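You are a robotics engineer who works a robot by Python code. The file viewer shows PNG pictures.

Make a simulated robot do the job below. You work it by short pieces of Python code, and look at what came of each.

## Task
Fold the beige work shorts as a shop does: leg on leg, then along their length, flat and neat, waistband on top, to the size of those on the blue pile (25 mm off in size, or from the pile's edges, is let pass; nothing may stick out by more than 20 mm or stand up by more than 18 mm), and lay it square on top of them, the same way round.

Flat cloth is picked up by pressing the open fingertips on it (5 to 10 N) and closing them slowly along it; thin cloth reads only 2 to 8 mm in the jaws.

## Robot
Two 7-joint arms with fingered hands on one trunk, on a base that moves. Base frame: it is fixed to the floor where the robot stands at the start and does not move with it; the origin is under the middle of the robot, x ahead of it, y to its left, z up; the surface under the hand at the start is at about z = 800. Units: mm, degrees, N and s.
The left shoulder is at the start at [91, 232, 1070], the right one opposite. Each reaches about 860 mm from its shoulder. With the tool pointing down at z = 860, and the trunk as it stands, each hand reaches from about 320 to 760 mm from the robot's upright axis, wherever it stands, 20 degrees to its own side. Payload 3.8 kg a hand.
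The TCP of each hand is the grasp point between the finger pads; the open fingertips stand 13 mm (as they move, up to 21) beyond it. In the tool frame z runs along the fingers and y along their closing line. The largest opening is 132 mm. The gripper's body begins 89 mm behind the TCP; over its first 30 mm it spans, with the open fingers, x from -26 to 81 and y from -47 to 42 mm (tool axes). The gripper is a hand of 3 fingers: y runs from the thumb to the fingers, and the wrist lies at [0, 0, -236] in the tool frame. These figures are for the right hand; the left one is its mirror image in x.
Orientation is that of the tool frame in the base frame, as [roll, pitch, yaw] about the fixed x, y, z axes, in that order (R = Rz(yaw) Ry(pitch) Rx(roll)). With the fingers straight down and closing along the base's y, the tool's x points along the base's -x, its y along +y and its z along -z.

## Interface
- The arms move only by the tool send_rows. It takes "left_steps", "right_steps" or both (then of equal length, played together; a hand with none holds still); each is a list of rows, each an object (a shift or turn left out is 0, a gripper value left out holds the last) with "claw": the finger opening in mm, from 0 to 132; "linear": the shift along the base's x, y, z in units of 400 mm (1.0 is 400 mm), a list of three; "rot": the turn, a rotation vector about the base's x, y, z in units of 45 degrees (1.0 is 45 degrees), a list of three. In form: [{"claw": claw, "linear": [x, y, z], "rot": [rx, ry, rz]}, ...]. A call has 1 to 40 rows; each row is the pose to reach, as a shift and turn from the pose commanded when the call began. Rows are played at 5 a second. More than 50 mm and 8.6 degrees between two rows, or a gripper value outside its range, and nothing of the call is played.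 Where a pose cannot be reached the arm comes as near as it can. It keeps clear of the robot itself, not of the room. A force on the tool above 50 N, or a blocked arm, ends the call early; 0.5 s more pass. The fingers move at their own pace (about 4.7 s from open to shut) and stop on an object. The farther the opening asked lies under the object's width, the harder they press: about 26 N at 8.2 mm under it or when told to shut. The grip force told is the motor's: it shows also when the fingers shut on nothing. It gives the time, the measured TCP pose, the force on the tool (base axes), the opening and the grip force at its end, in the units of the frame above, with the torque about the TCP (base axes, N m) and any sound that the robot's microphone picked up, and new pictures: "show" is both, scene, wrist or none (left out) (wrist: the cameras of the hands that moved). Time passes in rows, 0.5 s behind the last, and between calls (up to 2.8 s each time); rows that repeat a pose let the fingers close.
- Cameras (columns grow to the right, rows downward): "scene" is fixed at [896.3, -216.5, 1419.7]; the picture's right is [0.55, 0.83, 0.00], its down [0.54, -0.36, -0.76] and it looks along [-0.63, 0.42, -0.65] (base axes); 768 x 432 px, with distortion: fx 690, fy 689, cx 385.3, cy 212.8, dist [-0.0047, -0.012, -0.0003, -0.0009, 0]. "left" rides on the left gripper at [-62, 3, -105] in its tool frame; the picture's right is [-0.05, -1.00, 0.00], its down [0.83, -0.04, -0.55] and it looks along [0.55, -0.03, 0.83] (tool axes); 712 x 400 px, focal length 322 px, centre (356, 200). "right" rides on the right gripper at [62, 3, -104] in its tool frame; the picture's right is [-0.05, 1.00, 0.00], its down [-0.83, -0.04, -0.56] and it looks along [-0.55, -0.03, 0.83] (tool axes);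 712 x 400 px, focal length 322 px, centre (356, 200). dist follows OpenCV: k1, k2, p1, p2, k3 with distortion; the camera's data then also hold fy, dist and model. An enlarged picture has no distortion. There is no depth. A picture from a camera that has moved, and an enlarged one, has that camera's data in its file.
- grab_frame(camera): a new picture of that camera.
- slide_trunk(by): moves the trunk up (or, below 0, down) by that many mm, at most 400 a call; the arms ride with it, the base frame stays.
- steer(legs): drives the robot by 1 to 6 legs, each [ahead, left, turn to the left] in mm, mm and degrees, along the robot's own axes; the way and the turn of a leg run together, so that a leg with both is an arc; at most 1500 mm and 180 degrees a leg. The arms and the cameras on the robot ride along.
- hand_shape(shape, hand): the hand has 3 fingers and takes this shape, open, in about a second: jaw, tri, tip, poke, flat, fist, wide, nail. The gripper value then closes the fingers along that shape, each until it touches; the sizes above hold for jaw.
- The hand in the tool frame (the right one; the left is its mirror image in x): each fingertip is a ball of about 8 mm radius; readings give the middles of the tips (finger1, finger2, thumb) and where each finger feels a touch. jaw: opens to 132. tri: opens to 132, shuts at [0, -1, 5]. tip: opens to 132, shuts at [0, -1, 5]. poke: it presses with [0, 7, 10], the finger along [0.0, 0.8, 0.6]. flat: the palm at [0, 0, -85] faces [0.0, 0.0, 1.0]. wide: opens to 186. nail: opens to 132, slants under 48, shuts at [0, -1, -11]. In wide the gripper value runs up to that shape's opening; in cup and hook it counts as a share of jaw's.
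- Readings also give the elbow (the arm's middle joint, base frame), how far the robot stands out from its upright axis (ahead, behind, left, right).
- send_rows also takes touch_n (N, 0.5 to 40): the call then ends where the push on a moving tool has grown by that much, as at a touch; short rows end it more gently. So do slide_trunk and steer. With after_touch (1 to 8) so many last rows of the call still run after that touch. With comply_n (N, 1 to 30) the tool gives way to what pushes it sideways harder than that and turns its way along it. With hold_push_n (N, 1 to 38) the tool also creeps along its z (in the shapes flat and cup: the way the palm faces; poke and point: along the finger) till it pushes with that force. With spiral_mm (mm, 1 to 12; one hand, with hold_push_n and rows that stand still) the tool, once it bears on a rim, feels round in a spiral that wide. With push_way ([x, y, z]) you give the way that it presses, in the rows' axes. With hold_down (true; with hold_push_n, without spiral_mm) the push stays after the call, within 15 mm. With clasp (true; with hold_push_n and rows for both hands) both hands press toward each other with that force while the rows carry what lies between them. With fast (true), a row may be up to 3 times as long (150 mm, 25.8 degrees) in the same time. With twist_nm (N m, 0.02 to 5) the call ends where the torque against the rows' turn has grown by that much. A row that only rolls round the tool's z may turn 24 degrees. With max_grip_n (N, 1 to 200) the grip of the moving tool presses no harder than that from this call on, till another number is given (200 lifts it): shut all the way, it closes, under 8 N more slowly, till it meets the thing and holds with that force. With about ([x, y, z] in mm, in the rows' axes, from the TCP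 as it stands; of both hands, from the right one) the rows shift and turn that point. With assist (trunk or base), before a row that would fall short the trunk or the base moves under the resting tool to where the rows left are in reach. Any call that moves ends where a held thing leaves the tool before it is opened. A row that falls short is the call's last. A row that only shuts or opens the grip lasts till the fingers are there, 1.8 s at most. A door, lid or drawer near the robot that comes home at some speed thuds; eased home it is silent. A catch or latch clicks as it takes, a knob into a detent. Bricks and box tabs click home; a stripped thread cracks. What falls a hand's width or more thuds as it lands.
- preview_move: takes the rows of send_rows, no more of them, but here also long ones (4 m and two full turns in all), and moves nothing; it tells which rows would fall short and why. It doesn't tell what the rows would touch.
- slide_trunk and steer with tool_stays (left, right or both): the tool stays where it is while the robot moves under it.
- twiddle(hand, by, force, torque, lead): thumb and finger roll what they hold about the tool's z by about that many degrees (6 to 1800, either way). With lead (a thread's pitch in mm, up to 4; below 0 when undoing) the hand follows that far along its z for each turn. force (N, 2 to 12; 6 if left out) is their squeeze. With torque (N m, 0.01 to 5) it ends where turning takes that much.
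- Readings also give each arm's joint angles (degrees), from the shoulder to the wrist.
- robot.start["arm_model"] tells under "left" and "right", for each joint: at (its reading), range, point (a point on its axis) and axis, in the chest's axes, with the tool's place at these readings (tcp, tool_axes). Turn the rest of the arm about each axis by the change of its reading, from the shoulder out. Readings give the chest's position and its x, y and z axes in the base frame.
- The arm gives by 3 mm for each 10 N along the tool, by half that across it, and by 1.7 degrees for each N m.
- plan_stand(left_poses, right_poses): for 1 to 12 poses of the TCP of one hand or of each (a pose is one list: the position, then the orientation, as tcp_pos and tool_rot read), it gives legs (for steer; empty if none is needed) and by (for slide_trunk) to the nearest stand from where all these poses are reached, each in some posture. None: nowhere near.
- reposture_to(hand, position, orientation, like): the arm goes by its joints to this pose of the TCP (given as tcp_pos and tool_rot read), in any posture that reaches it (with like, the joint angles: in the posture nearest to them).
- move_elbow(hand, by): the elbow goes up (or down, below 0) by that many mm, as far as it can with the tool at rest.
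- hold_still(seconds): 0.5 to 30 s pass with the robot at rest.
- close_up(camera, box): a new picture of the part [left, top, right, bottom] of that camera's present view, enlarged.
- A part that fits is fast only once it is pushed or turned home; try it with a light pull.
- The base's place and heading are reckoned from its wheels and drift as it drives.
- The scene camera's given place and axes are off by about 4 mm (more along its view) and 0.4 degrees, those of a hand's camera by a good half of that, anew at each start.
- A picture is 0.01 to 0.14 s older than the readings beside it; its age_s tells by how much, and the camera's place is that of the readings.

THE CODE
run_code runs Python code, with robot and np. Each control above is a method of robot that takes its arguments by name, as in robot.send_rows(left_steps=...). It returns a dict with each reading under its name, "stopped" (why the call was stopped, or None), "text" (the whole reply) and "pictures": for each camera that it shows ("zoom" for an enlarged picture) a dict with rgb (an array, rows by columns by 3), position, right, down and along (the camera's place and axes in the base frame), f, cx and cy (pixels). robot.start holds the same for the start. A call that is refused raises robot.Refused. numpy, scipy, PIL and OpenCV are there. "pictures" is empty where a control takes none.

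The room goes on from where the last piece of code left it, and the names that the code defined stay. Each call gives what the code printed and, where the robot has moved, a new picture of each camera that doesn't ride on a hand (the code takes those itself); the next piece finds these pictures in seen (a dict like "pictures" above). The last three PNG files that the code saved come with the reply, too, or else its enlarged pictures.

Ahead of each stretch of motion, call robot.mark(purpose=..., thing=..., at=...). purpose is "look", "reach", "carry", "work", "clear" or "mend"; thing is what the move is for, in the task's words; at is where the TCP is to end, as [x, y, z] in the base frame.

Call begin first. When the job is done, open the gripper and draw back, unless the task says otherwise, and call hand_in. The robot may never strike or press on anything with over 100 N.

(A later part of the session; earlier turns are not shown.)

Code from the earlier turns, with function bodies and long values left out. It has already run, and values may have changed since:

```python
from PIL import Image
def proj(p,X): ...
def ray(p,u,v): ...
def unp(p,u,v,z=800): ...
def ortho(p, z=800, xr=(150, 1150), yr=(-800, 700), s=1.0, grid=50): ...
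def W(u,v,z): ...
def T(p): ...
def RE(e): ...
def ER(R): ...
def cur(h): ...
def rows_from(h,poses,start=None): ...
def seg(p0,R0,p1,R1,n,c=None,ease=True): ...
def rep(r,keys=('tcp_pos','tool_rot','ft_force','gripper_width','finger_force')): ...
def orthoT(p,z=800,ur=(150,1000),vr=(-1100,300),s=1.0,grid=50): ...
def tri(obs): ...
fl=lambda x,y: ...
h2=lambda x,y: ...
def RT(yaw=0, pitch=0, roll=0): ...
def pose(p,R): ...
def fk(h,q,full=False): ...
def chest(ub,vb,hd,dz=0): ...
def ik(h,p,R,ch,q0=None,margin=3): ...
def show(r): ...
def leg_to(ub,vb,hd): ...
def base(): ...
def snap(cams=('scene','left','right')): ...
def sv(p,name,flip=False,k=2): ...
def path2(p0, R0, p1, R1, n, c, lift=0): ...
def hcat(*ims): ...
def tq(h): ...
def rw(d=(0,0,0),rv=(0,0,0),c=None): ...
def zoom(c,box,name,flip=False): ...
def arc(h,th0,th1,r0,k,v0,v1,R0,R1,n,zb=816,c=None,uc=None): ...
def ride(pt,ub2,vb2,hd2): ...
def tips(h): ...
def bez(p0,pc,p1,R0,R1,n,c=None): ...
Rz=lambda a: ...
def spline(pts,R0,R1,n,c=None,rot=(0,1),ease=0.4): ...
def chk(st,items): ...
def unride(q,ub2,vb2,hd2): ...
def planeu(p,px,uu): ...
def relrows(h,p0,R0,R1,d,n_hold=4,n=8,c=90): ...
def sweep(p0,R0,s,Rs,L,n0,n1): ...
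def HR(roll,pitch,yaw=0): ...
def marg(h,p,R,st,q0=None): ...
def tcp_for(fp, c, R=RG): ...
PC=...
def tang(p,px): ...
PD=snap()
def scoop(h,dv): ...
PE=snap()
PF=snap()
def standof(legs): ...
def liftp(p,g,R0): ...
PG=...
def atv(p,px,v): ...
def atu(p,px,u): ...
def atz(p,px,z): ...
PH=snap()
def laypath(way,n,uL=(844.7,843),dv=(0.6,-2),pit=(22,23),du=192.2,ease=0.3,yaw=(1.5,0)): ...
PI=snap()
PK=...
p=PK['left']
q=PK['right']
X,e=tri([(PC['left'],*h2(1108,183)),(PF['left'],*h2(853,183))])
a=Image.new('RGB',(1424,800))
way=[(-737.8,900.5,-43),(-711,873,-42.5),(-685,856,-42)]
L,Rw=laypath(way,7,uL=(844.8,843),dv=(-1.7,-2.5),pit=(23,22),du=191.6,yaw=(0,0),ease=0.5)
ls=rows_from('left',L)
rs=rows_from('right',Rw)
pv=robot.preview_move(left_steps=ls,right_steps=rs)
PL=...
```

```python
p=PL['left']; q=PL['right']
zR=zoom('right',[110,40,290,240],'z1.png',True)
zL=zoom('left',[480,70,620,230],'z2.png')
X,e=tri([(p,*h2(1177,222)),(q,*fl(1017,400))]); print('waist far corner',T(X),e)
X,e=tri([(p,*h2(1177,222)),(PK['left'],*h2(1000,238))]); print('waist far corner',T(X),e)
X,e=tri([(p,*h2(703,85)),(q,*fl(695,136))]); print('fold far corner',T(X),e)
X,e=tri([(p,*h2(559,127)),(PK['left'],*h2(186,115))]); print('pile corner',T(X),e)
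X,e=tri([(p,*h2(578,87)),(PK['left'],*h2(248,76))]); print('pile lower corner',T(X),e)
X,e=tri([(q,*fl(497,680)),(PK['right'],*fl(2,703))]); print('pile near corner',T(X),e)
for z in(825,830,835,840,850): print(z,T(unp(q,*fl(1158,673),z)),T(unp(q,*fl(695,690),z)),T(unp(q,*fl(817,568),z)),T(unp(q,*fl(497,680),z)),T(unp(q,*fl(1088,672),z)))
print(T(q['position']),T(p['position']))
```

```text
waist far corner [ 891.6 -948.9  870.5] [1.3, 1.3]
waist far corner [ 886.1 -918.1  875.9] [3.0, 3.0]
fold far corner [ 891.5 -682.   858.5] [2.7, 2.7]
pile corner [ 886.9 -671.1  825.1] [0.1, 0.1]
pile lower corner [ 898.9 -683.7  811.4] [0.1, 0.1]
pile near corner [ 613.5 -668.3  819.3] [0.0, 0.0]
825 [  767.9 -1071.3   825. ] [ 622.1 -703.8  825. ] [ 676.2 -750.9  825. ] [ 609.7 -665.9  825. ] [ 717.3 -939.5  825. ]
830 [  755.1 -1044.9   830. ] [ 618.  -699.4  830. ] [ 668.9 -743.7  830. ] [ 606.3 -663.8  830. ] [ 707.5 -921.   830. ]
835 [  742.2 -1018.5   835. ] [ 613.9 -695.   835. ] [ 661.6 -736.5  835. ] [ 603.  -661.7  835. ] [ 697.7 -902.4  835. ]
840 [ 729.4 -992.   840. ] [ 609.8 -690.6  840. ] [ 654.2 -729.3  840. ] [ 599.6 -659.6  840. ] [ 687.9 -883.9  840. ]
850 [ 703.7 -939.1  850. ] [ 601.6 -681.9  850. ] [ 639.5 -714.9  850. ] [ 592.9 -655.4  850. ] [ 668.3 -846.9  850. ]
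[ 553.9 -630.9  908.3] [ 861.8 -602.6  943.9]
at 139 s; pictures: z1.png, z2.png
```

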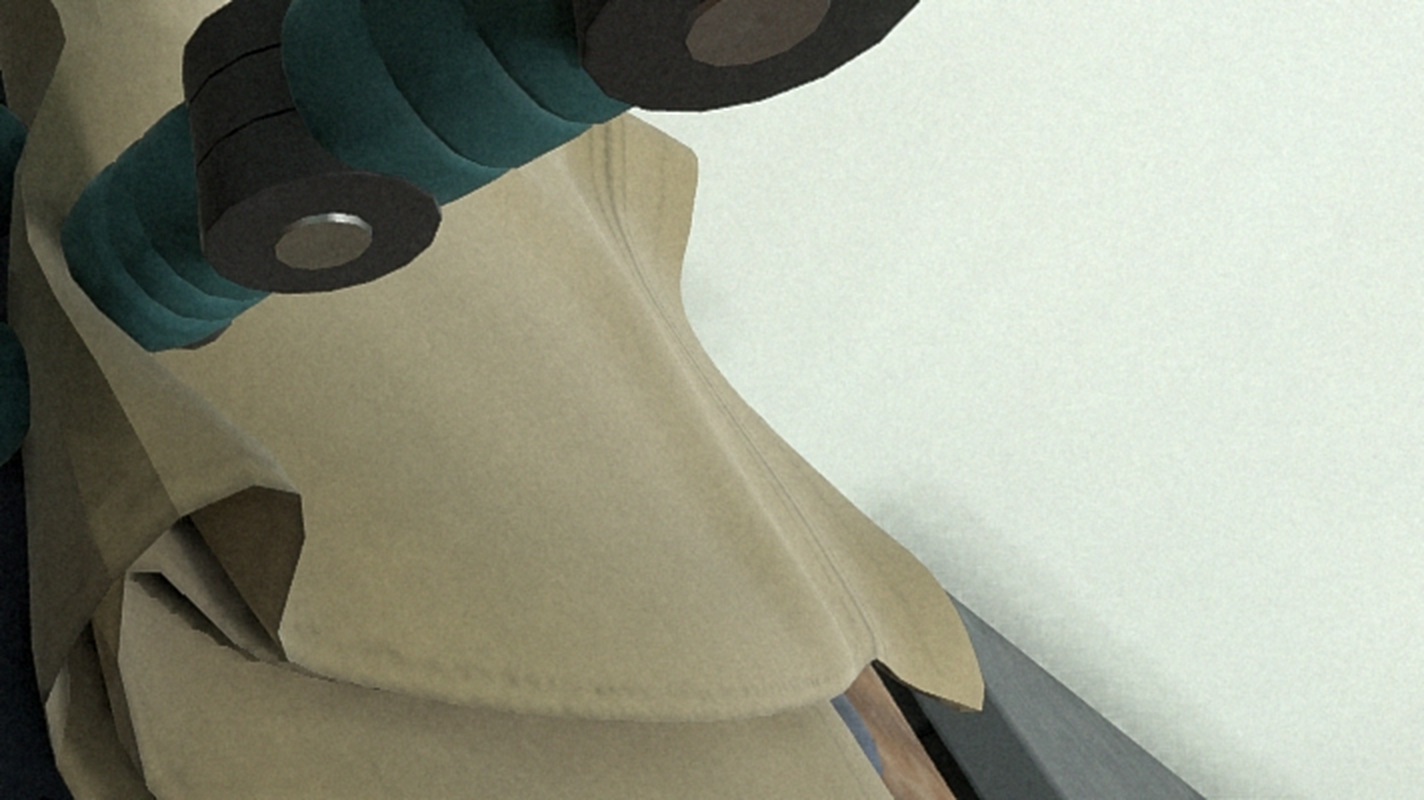

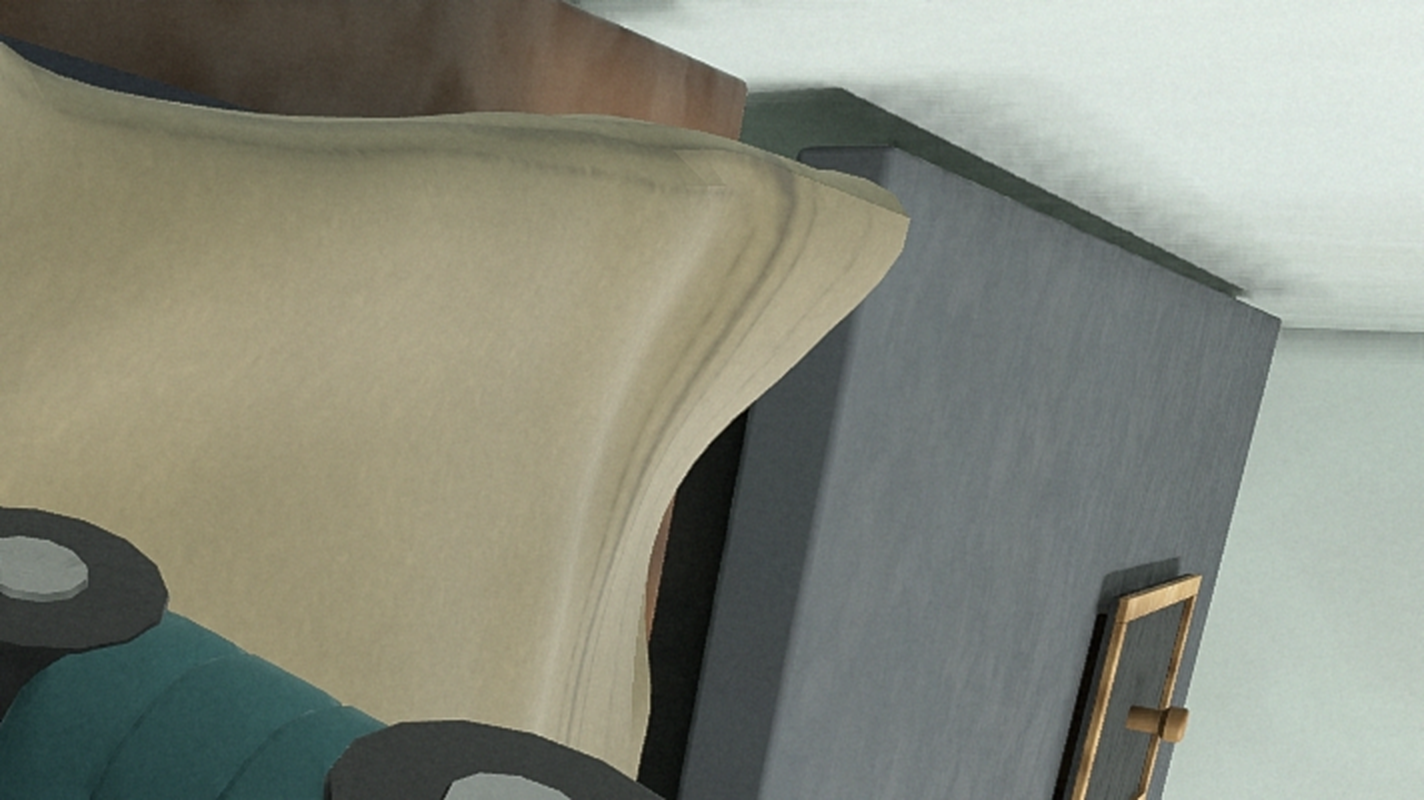

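```python
pl,Rl=cur('left'); pr,Rr=cur('right')
def rel(h,pull,dz):
    p,R=cur(h); out=[]
    for k in(0.25,0.6,0.9,1.0): out.append((p+W(0,pull*k,dz*min(1,2*k)),R,None))
    p1=out[-1][0]; f0=p1+R.apply([0,12,5]); out2=[]
    for c,dv,dzz,ro in[(14,0,0,0),(20,1,0,0),(25,4,0,0),(31,9,0,1),(36,15,0.5,2),(42,22,2,4),(47,28,6,6),(52,31,14,8)]:
        R2=RT(0,22,-42+ro); out2.append((tcp_for(f0+W(0,dv,dzz),c,R2),R2,c))
    return out,out2
L,L2=rel('left',12,2); Rw,R2=rel('right',12,2.5)
print([T(p).round().tolist() for p,R,c in Rw+R2])
pv=robot.preview_move(left_steps=rows_from('left',L+L2),right_steps=rows_from('right',Rw+R2)); print(pv['text'][:900])
```

```text
[[651.0, -680.0, 857.0], [651.0, -676.0, 858.0], [651.0, -672.0, 858.0], [651.0, -671.0, 858.0], [651.0, -673.0, 860.0], [651.0, -674.0, 862.0], [651.0, -673.0, 864.0], [651.0, -671.0, 865.0], [651.0, -667.0, 867.0], [651.0, -663.0, 870.0], [651.0, -660.0, 875.0], [651.0, -660.0, 883.0]]
every row is in reach
left fingertips at the last pose, as now bent (base frame): [[1034.0, -297.0, 878.0], [1015.0, -310.0, 870.0], [1030.0, -318.0, 886.0]]
right fingertips at the last pose, as now bent (base frame): [[836.0, -377.0, 870.0], [856.0, -365.0, 878.0], [851.0, -385.0, 886.0]]
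at 139 s; pictures: scene
```

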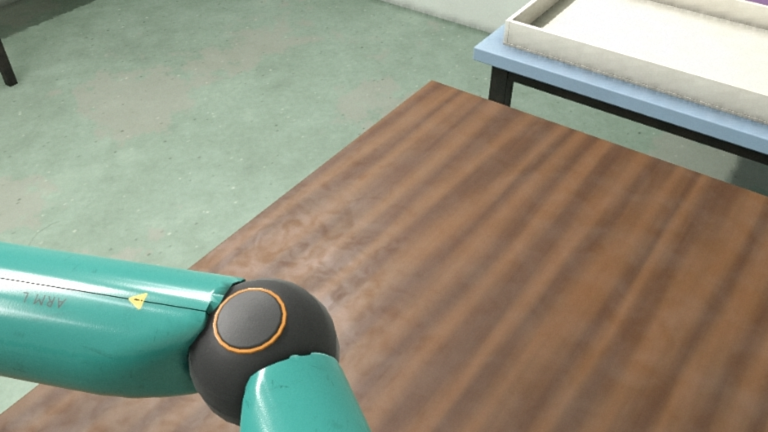

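```python
robot.mark(purpose="carry",thing="folded beige work shorts",at=L[-1][0].round().tolist())
last=robot.send_rows(left_steps=rows_from('left',L),right_steps=rows_from('right',Rw)); rep(last)
PM=snap()
robot.mark(purpose="clear",thing="folded beige work shorts",at=L2[-1][0].round().tolist())
last=robot.send_rows(left_steps=rows_from('left',L2),right_steps=rows_from('right',R2)); rep(last)
PN=snap(); sv(PN['left'],'l.png',False); sv(PN['right'],'r.png',True)
print(last['left_joint angles'],last['right_joint angles'])
```

```text
t 140.9 stopped None
left uvz [ 843.  -673.9  857.6] tcp_pos=[1030.2, -321.7, 857.6] tool_rot=[-135.9, 16.0, -143.5] ft_force=[-0.6, -1.4, 0.3] gripper_width=5.0 finger_force=9.6
right uvz [ 649.9 -672.   858.2] tcp_pos=[849.6, -390.0, 858.2] tool_rot=[-135.7, 16.4, -143.5] ft_force=[1.0, 0.1, -0.5] gripper_width=6.5 finger_force=16.3
t 143.0 stopped None
left uvz [ 843.5 -661.8  884.7] tcp_pos=[1026.3, -310.2, 884.7] tool_rot=[-144.2, 18.3, -146.4] ft_force=[-0.4, -0.1, 0.3] gripper_width=50.9 finger_force=0.2
right uvz [ 652.3 -658.7  883.5] tcp_pos=[847.0, -376.8, 883.5] tool_rot=[-144.2, 17.9, -146.1] ft_force=[0.1, 0.4, -0.2] gripper_width=50.9 finger_force=0.1
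[109.0, 74.3, -81.6, 77.9, -74.1, 44.0, -40.6] [134.1, -16.1, -85.2, 29.6, 68.0, -97.9, -43.9]
at 143 s; pictures: scene, l.png, r.png
```

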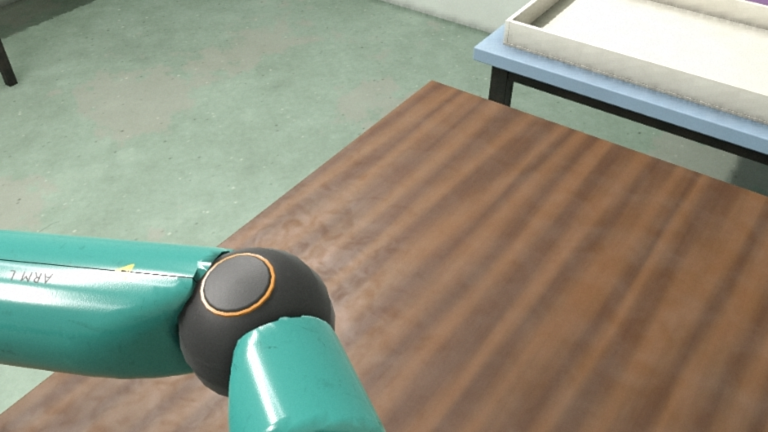

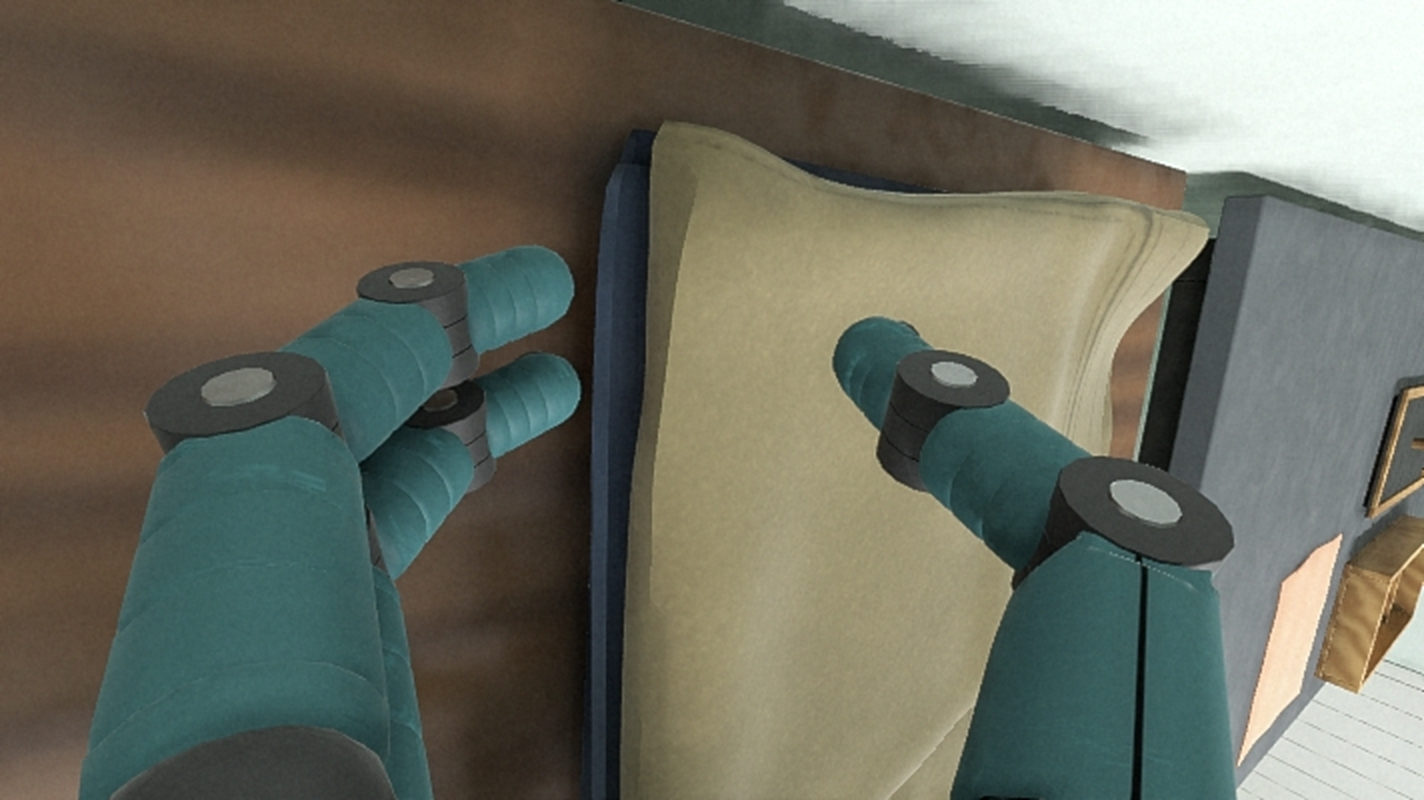

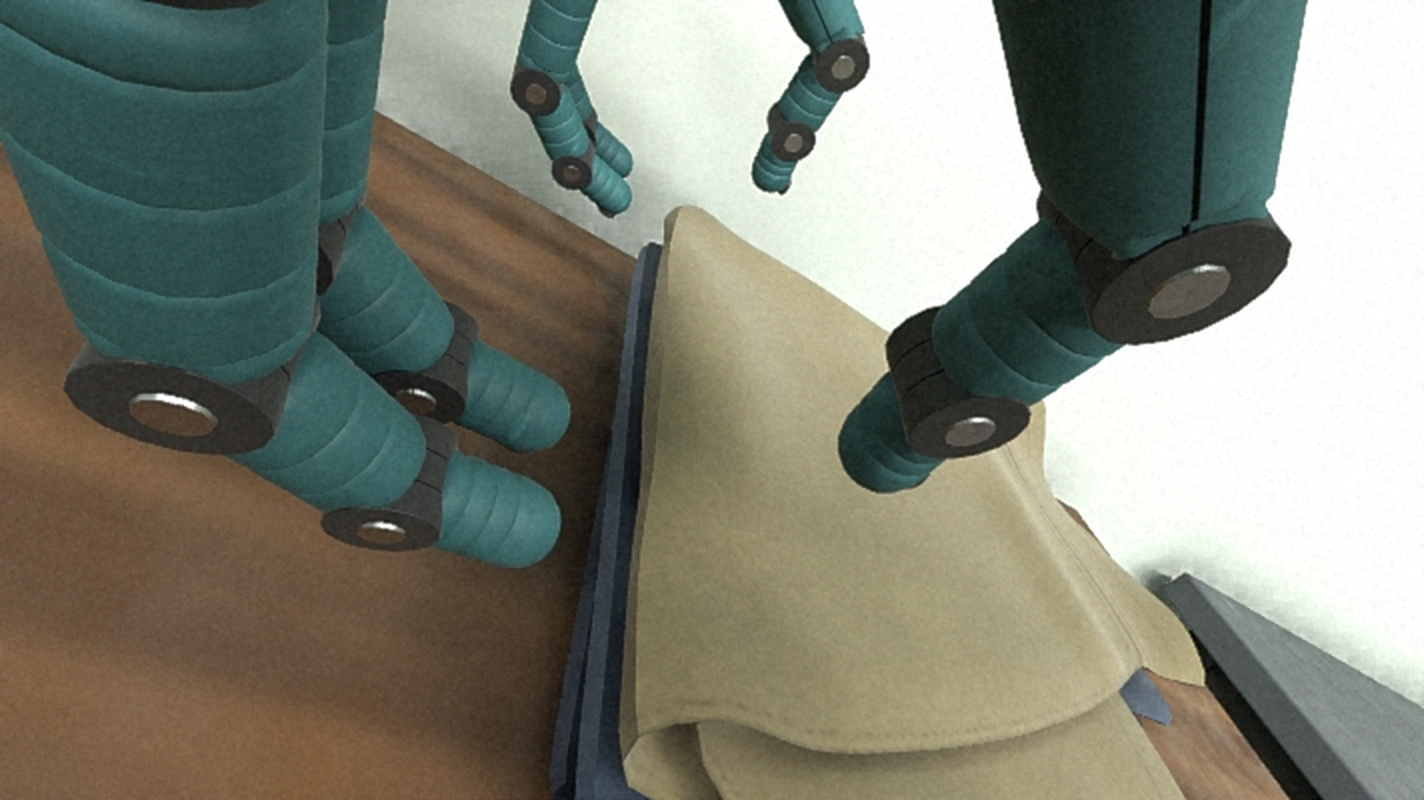

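```python
p=PN['left']; q=PN['right']
zR=zoom('right',[90,20,250,220],'z1.png',True)
zL=zoom('left',[500,80,630,240],'z2.png')
zR2=zoom('right',[330,0,450,68],'z3.png',True)
X,e=tri([(p,*h2(1208,230)),(q,*fl(1045,408))]); print('waist far corner',T(X),e)
X,e=tri([(p,*h2(668,122)),(q,*fl(684,206))]); print('fold far corner',T(X),e)
X,e=tri([(q,*fl(1204,686)),(PL['right'],*fl(1158,673))]); print('waist near corner (moved 11)',T(X),e)
for z in(835,845,855,865): print(z,T(unp(q,*fl(1204,686),z)),T(unp(q,*fl(638,738),z)),T(unp(q,*fl(622,760),z)),T(unp(p,*h2(622,700),z)),T(unp(p,*h2(648,300),z)))
print(T(unp(q,*fl(1171,722),818)))
```

```text
waist far corner [ 887.3 -940.5  866.2] [0.2, 0.2]
fold far corner [ 893.  -672.3  852.6] [2.2, 2.2]
waist near corner (moved 11) [ 685.9 -900.2  857.1] [1.1, 1.1]
835 [ 719.8 -971.2  835. ] [ 620.9 -671.9  835. ] [ 616.1 -668.8  835. ] [ 737.6 -669.9  835. ] [ 852.9 -675.6  835. ]
845 [ 704.7 -938.5  845. ] [ 614.9 -666.6  845. ] [ 610.6 -663.8  845. ] [ 746.  -664.7  845. ] [ 853.5 -670.   845. ]
855 [ 689.6 -905.8  855. ] [ 609.  -661.4  855. ] [ 605.1 -658.9  855. ] [ 754.4 -659.5  855. ] [ 854.1 -664.4  855. ]
865 [ 674.6 -873.   865. ] [ 603.  -656.1  865. ] [ 599.5 -653.9  865. ] [ 762.8 -654.2  865. ] [ 854.7 -658.8  865. ]
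[ 706.7 -955.9  818. ]
at 143 s; pictures: z1.png, z2.png, z3.png
```

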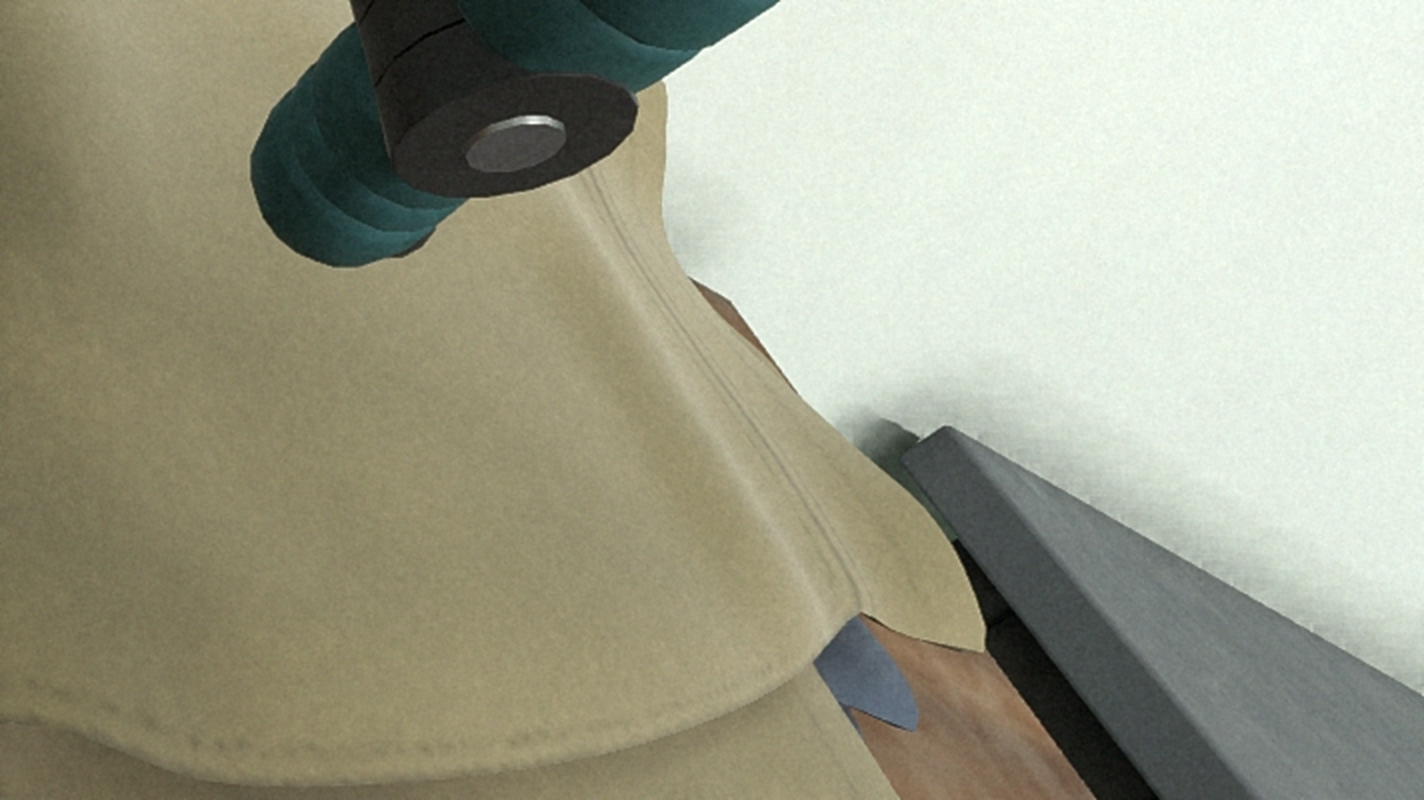

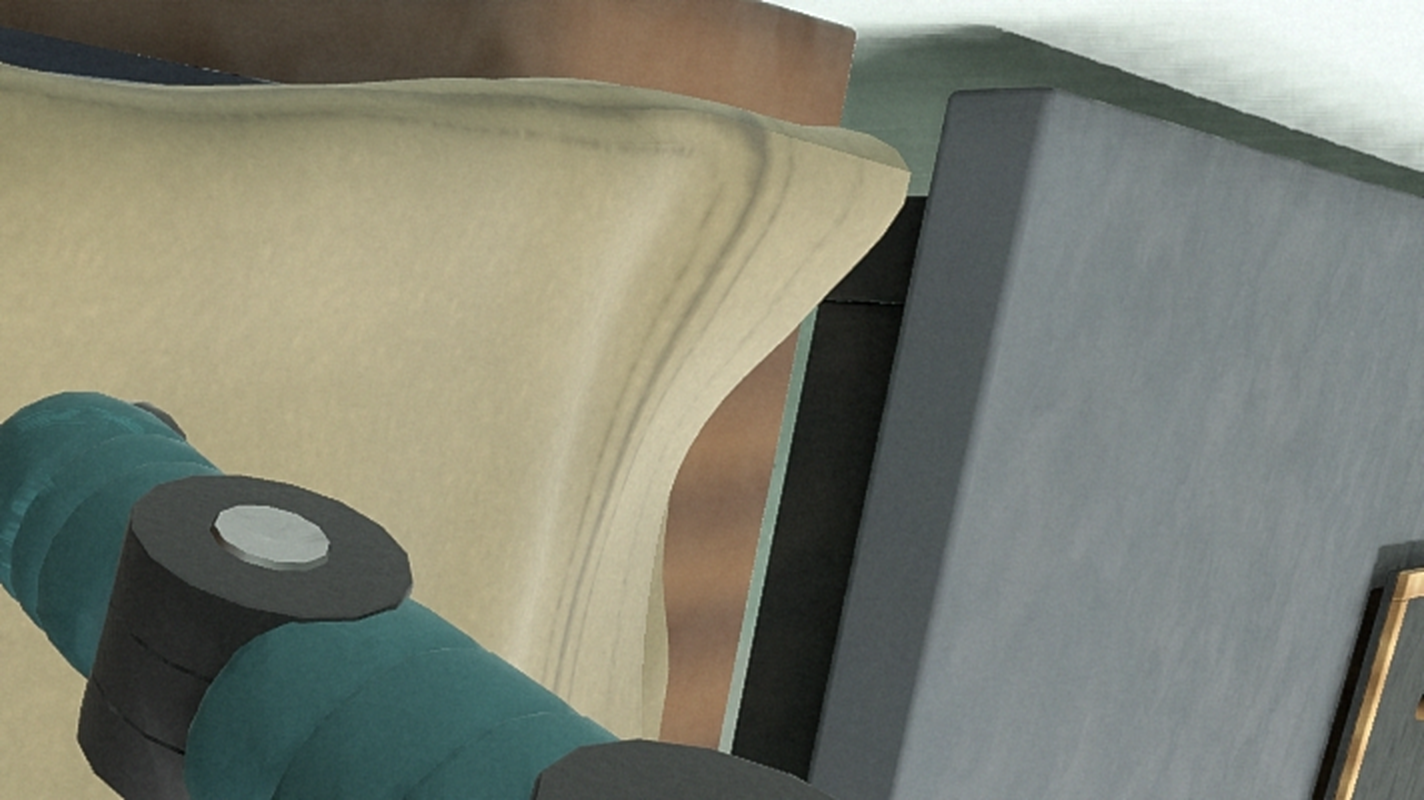

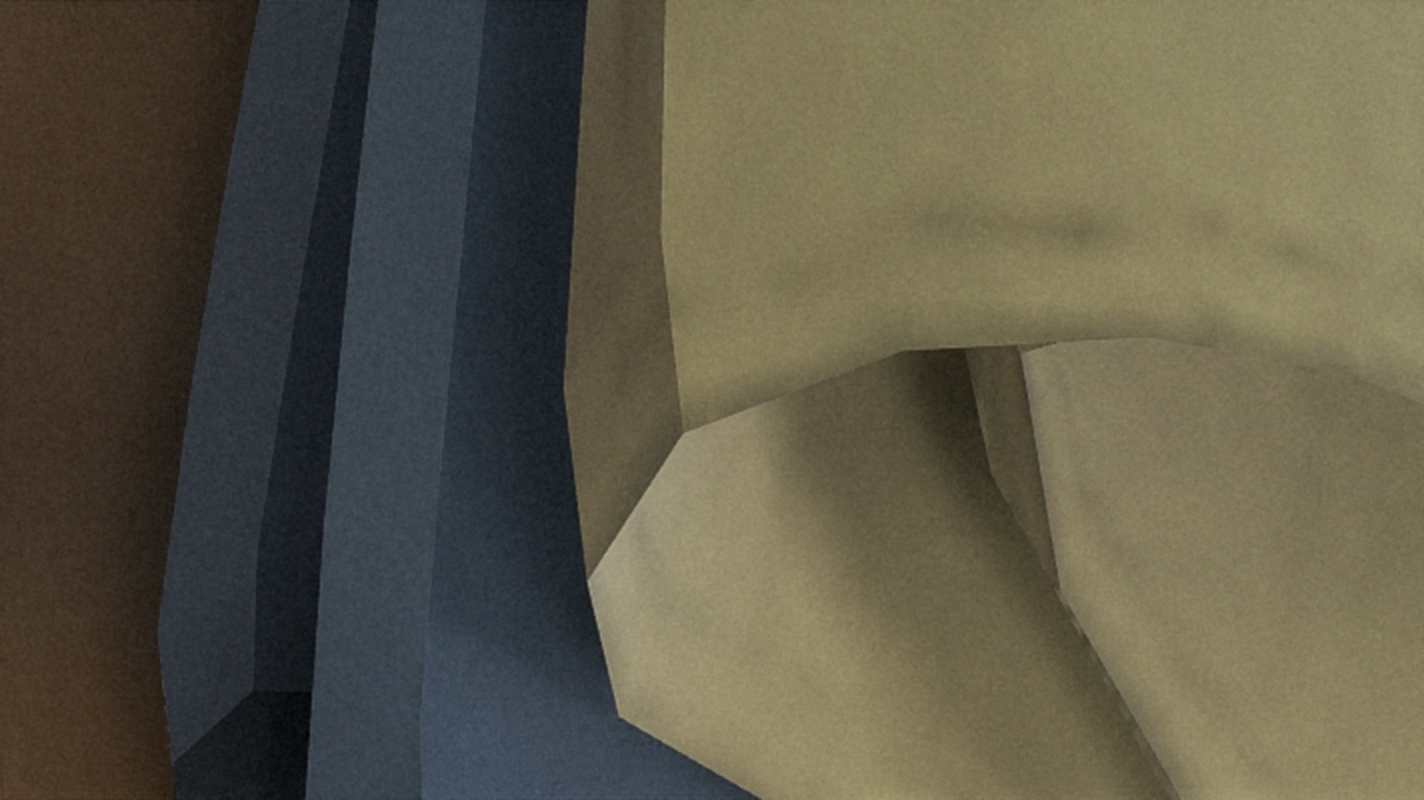

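```python
print(last['stands out'],base())
tests=[([(880,-925,855,20,-20)],[(715,-920,850,10,0)]),([(880,-925,855,25,-25)],[(715,-920,850,20,0)]),([(880,-925,855,15,-10)],None),([(880,-1000,855,20,-10)],None),([(860,-1060,855,20,-10)],[(700,-1100,855,10,0)]),([(700,-1000,855,0,0)],[(700,-1250,855,0,0)]),(None,[(880,-925,855,15,0)]),([(760,-800,855,0,0)],[(760,-1000,855,0,0)])]
for Ls,Rs in tests:
    kw={}
    if Ls: kw['left_poses']=[pose(W(*p[:3]),RT(0,p[3],p[4])) for p in Ls]
    if Rs: kw['right_poses']=[pose(W(*p[:3]),RT(0,p[3],p[4])) for p in Rs]
    r=robot.plan_stand(**kw); print(Ls,Rs,r['legs'],r['by'],standof(r['legs']) if r['legs'] else None)
```

```text
[750.0, 280.0, 530.0, 320.0] (array([  78.1, -675.6]), np.float64(-18.5))
[(880, -925, 855, 20, -20)] [(715, -920, 850, 10, 0)] None None None
[(880, -925, 855, 25, -25)] [(715, -920, 850, 20, 0)] None None None
[(880, -925, 855, 15, -10)] None [[0.0, -75.0, 0.0], [0.0, 0.0, -60.0]] 0.0 (array([  54., -747.]), np.float64(-78.5))
[(880, -1000, 855, 20, -10)] None [[0.0, -75.0, 0.0], [0.0, 0.0, -60.0]] 0.0 (array([  54., -747.]), np.float64(-78.5))
[(860, -1060, 855, 20, -10)] [(700, -1100, 855, 10, 0)] None None None
[(700, -1000, 855, 0, 0)] [(700, -1250, 855, 0, 0)] None None None
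None [(880, -925, 855, 15, 0)] [[0.0, 0.0, 60.0]] 0.0 (array([  78., -676.]), np.float64(41.5))
[(760, -800, 855, 0, 0)] [(760, -1000, 855, 0, 0)] None None None
at 143 s; pictures: scene
```

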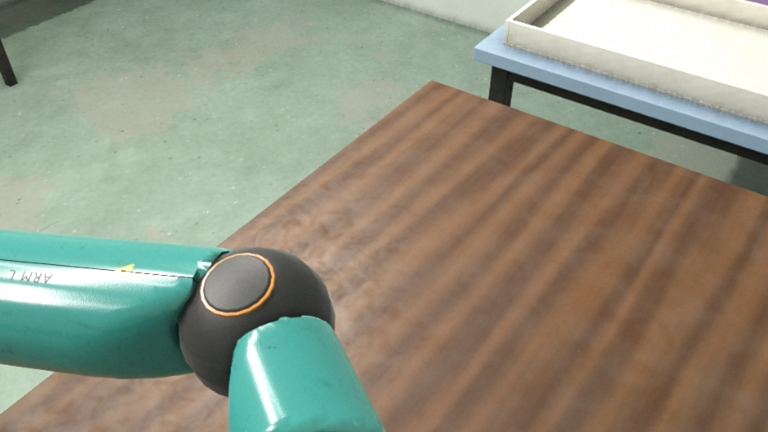

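```python
pl,Rl=cur('left'); pr,Rr=cur('right')
(ub,vb),hd=base(); S2=(ub,vb,-34); Q=Rz(hd-S2[2])
tl=np.array([845,-860,965.]); tr_=np.array([655,-900,960.])
gl=unride(tl,*S2); gr=unride(tr_,*S2); print(T(gl),T(gr))
Rl1=Q*RT(0,22,-22); Rr1=Q*RT(0,22,-8)
print(np.degrees((Rl1*Rl.inv()).magnitude()),np.degrees((Rr1*Rr.inv()).magnitude()))
n=7
L=bez(pl,pl+W(0,5,55),gl,Rl,Rl1,n,None); Rw=bez(pr,pr+W(0,0,60),gr,Rr,Rr1,n,None)
ls=rows_from('left',L); rs=rows_from('right',Rw)
pv=robot.preview_move(left_steps=ls,right_steps=rs); print(pv['text'][:500])
for h,p,R in(('right',(655,-985,905),RT(0,25,20)),('right',(715,-915,850),RT(0,25,0)),('left',(880,-925,855),RT(0,22,-22)),('left',(860,-680,860),RT(0,10,0)),('right',(640,-680,860),RT(0,22,0)),('right',(720,-680,860),RT(0,30,0))):
    q,e,ea=marg(h,W(*p),R,S2); print(h,p,q.round(),round(e))
```

```text
[ 866.4 -648.3  965. ] [ 694.  -737.7  960. ]
19.719520663660507 30.053542815110536
every row is in reach
left fingertips at the last pose, as now bent (base frame): [[1035.0, -257.0, 952.0], [1019.0, -273.0, 943.0], [1064.0, -316.0, 974.0]]
right fingertips at the last pose, as now bent (base frame): [[888.0, -415.0, 946.0], [905.0, -401.0, 955.0], [937.0, -462.0, 961.0]]
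right (655, -985, 905) [124.  40. -85.  67. 112. -57. -69.] 0
right (715, -915, 850) [129.  15. -96.  48.  99. -58. -62.] 0
left (880, -925, 855) [ 120.   50. -101.   47.  -75.   50.  -29.] 0
left (860, -680, 860) [ 125.   75. -108.   65.  -74.   71.  -42.] 0
right (640, -680, 860) [141.  -4. -94.  54.  98. -64. -34.] 0
right (720, -680, 860) [135. -21. -91.  17.  95. -60. -55.] 2
at 143 s; pictures: scene
```

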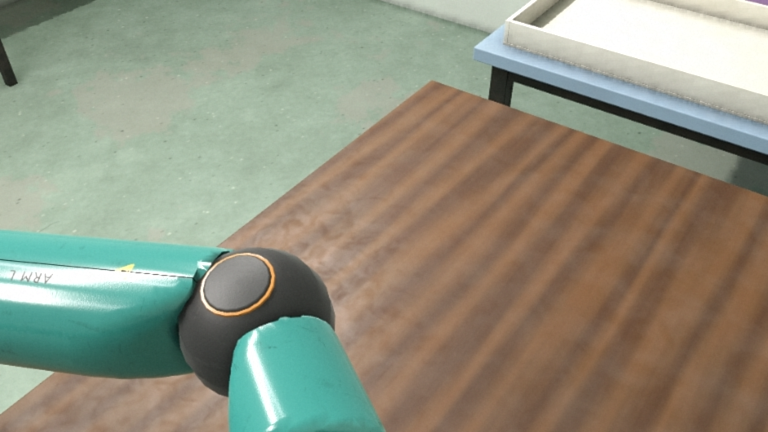

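```python
robot.mark(purpose="reach",thing="waistband of the beige work shorts",at=W(880,-925,870).round().tolist())
last=robot.send_rows(left_steps=ls,right_steps=rs); rep(last)
PO=snap()
last=robot.steer(legs=[[0,0,S2[2]-hd]]); rep(last); print(base())
PP_=snap(); sv(PP_['left'],'l.png',False); sv(PP_['right'],'r.png',True)
a=Image.new('RGB',(1424,400))
a.paste(Image.fromarray(PO['left']['rgb']),(0,0)); a.paste(Image.fromarray(PO['right']['rgb'][::-1,::-1]),(712,0)); a.save('h.png')
```

```text
t 145.0 stopped None
left uvz [ 866.1 -647.9  964.8] tcp_pos=[1042.3, -289.0, 964.8] tool_rot=[-156.7, 20.4, -134.4] ft_force=[-0.5, -0.3, 0.2] gripper_width=51.1 finger_force=0.1
right uvz [ 694.  -737.5  959.5] tcp_pos=[914.5, -435.0, 959.5] tool_rot=[-171.0, 21.6, -139.9] ft_force=[-0.1, 0.0, 0.0] gripper_width=51.1 finger_force=0.1
t 146.6 stopped None
left uvz [ 843.5 -863.7  965.1] tcp_pos=[1099.6, -498.3, 965.1] tool_rot=[-156.5, 20.3, -150.1] ft_force=[-0.4, 0.1, 0.0] gripper_width=51.1 finger_force=0.1
right uvz [ 653.5 -902.8  959.8] tcp_pos=[936.8, -603.8, 959.8] tool_rot=[-171.1, 21.7, -155.7] ft_force=[-0.1, 0.1, -0.1] gripper_width=51.1 finger_force=0.1
(array([  79.2, -672.9]), np.float64(-34.2))
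at 147 s; pictures: scene, l.png, r.png, h.png
```

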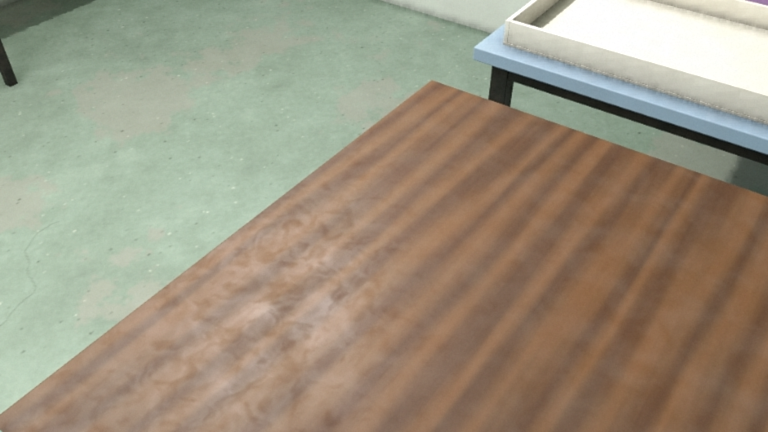

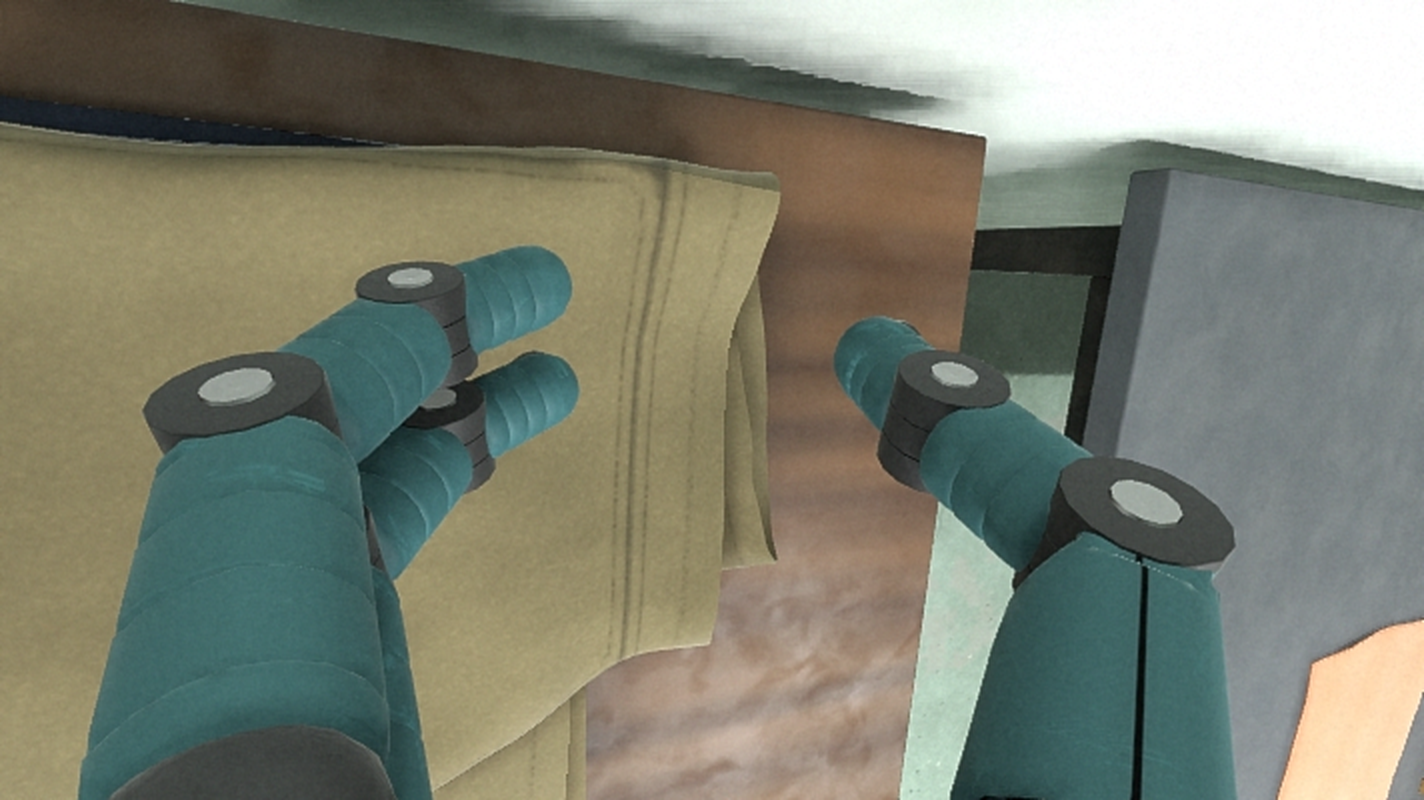

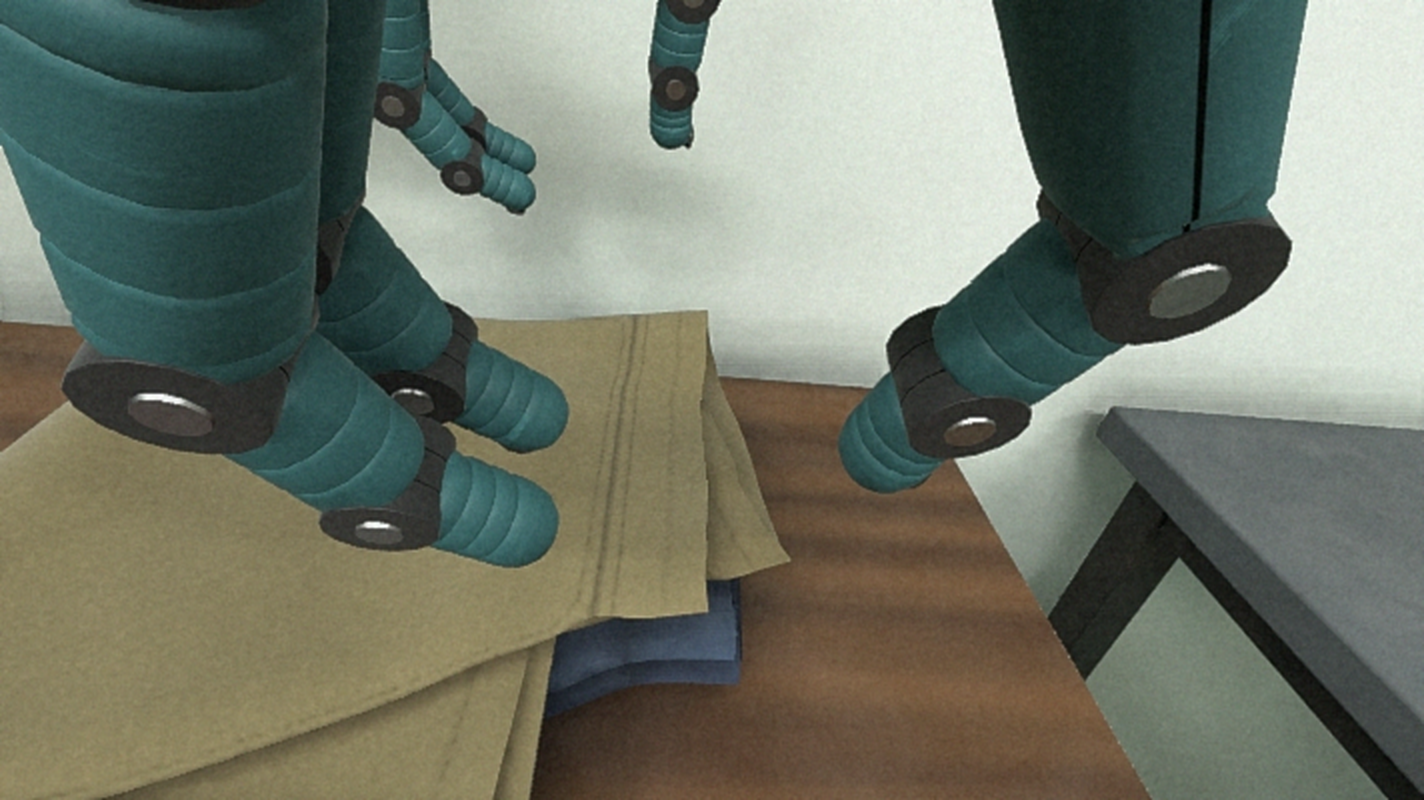

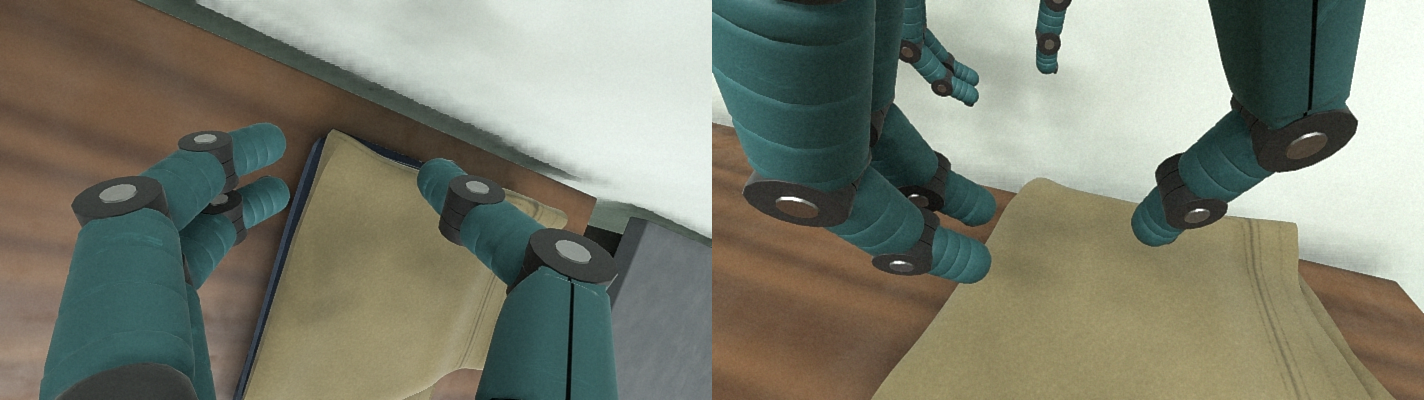

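```python
p=PP_['left']; q=PP_['right']
for nm,lp,rp in[('far corner',(779,188),(707,311)),('outer near corner',(710,644),(708,612)),('inner near corner',(776,560),(790,561)),('waist seam near',(620,661),(598,618)),('table corner',(986,138),(935,390))]:
    X,e=tri([(p,*h2(*lp)),(q,*fl(*rp))]); print(nm,T(X),e)
for nm,rp,z in[('blue top near waist',(737,659),829),('blue top near waist',(737,659),820),('blue low',(740,683),808),('blue edge',(738,590),822),('hem top',(500,798),842),('hem low',(533,798),836),('hem low2',(555,640),836)]:
    print(nm,T(unp(q,*fl(*rp),z)))
X,e=tri([(q,*fl(737,659)),(PN['right'],*fl(1171,722))]); print('blue corner',T(X),e)
X,e=tri([(q,*fl(737,659)),(PI['right'],*fl(27,690))]); print('blue corner',T(X),e)
zR=zoom('right',[290,30,470,260],'z1.png',True)
zL=zoom('left',[270,60,430,400],'z2.png')
hcat([orthoT(p,848,(560,940),(-1020,-640),2,25),orthoT(q,848,(560,940),(-1020,-640),2,25)]).save('o.png')
```

```text
far corner [ 889.7 -925.2  869.9] [1.3, 1.3]
outer near corner [ 701.9 -919.7  845.8] [1.4, 1.4]
inner near corner [ 733.2 -954.6  838.7] [0.4, 0.4]
waist seam near [ 699.9 -881.2  842.6] [0.8, 0.8]
table corner [  938.2 -1098.2   794.5] [5.5, 5.5]
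blue top near waist [ 694.5 -930.6  829. ]
blue top near waist [ 700.6 -932.4  820. ]
blue low [ 698.5 -935.2  808. ]
blue edge [ 731.1 -935.2  822. ]
hem top [ 642.1 -859.7  842. ]
hem low [ 644.8 -867.7  836. ]
hem low2 [ 695.1 -866.4  836. ]
blue corner [ 695.7 -930.9  827.2] [0.1, 0.1]
blue corner [ 691.8 -929.9  832.9] [0.2, 0.2]
Traceback (most recent call last):
  File "code100", line 10, in <module>
    hcat([orthoT(p,848,(560,940),(-1020,-640),2,25),orthoT(q,848,(560,940),(-1020,-640),2,25)]).save('o.png')
    ~~~~^^^^^^^^^^^^^^^^^^^^^^^^^^^^^^^^^^^^^^^^^^^^^^^^^^^^^^^^^^^^^^^^^^^^^^^^^^^^^^^^^^^^^^^
  File "code14", line 10, in hcat
    o=Image.new('RGB',(sum(i.size[0] for i in ims),max(i.size[1] for i in ims)));x=0
                       ~~~^^^^^^^^^^^^^^^^^^^^^^^^
  File "code14", line 10, in <genexpr>
    o=Image.new('RGB',(sum(i.size[0] for i in ims),max(i.size[1] for i in ims)));x=0
                           ^^^^^^
AttributeError: 'list' object has no attribute 'size'
at 147 s; pictures: z1.png, z2.png
```

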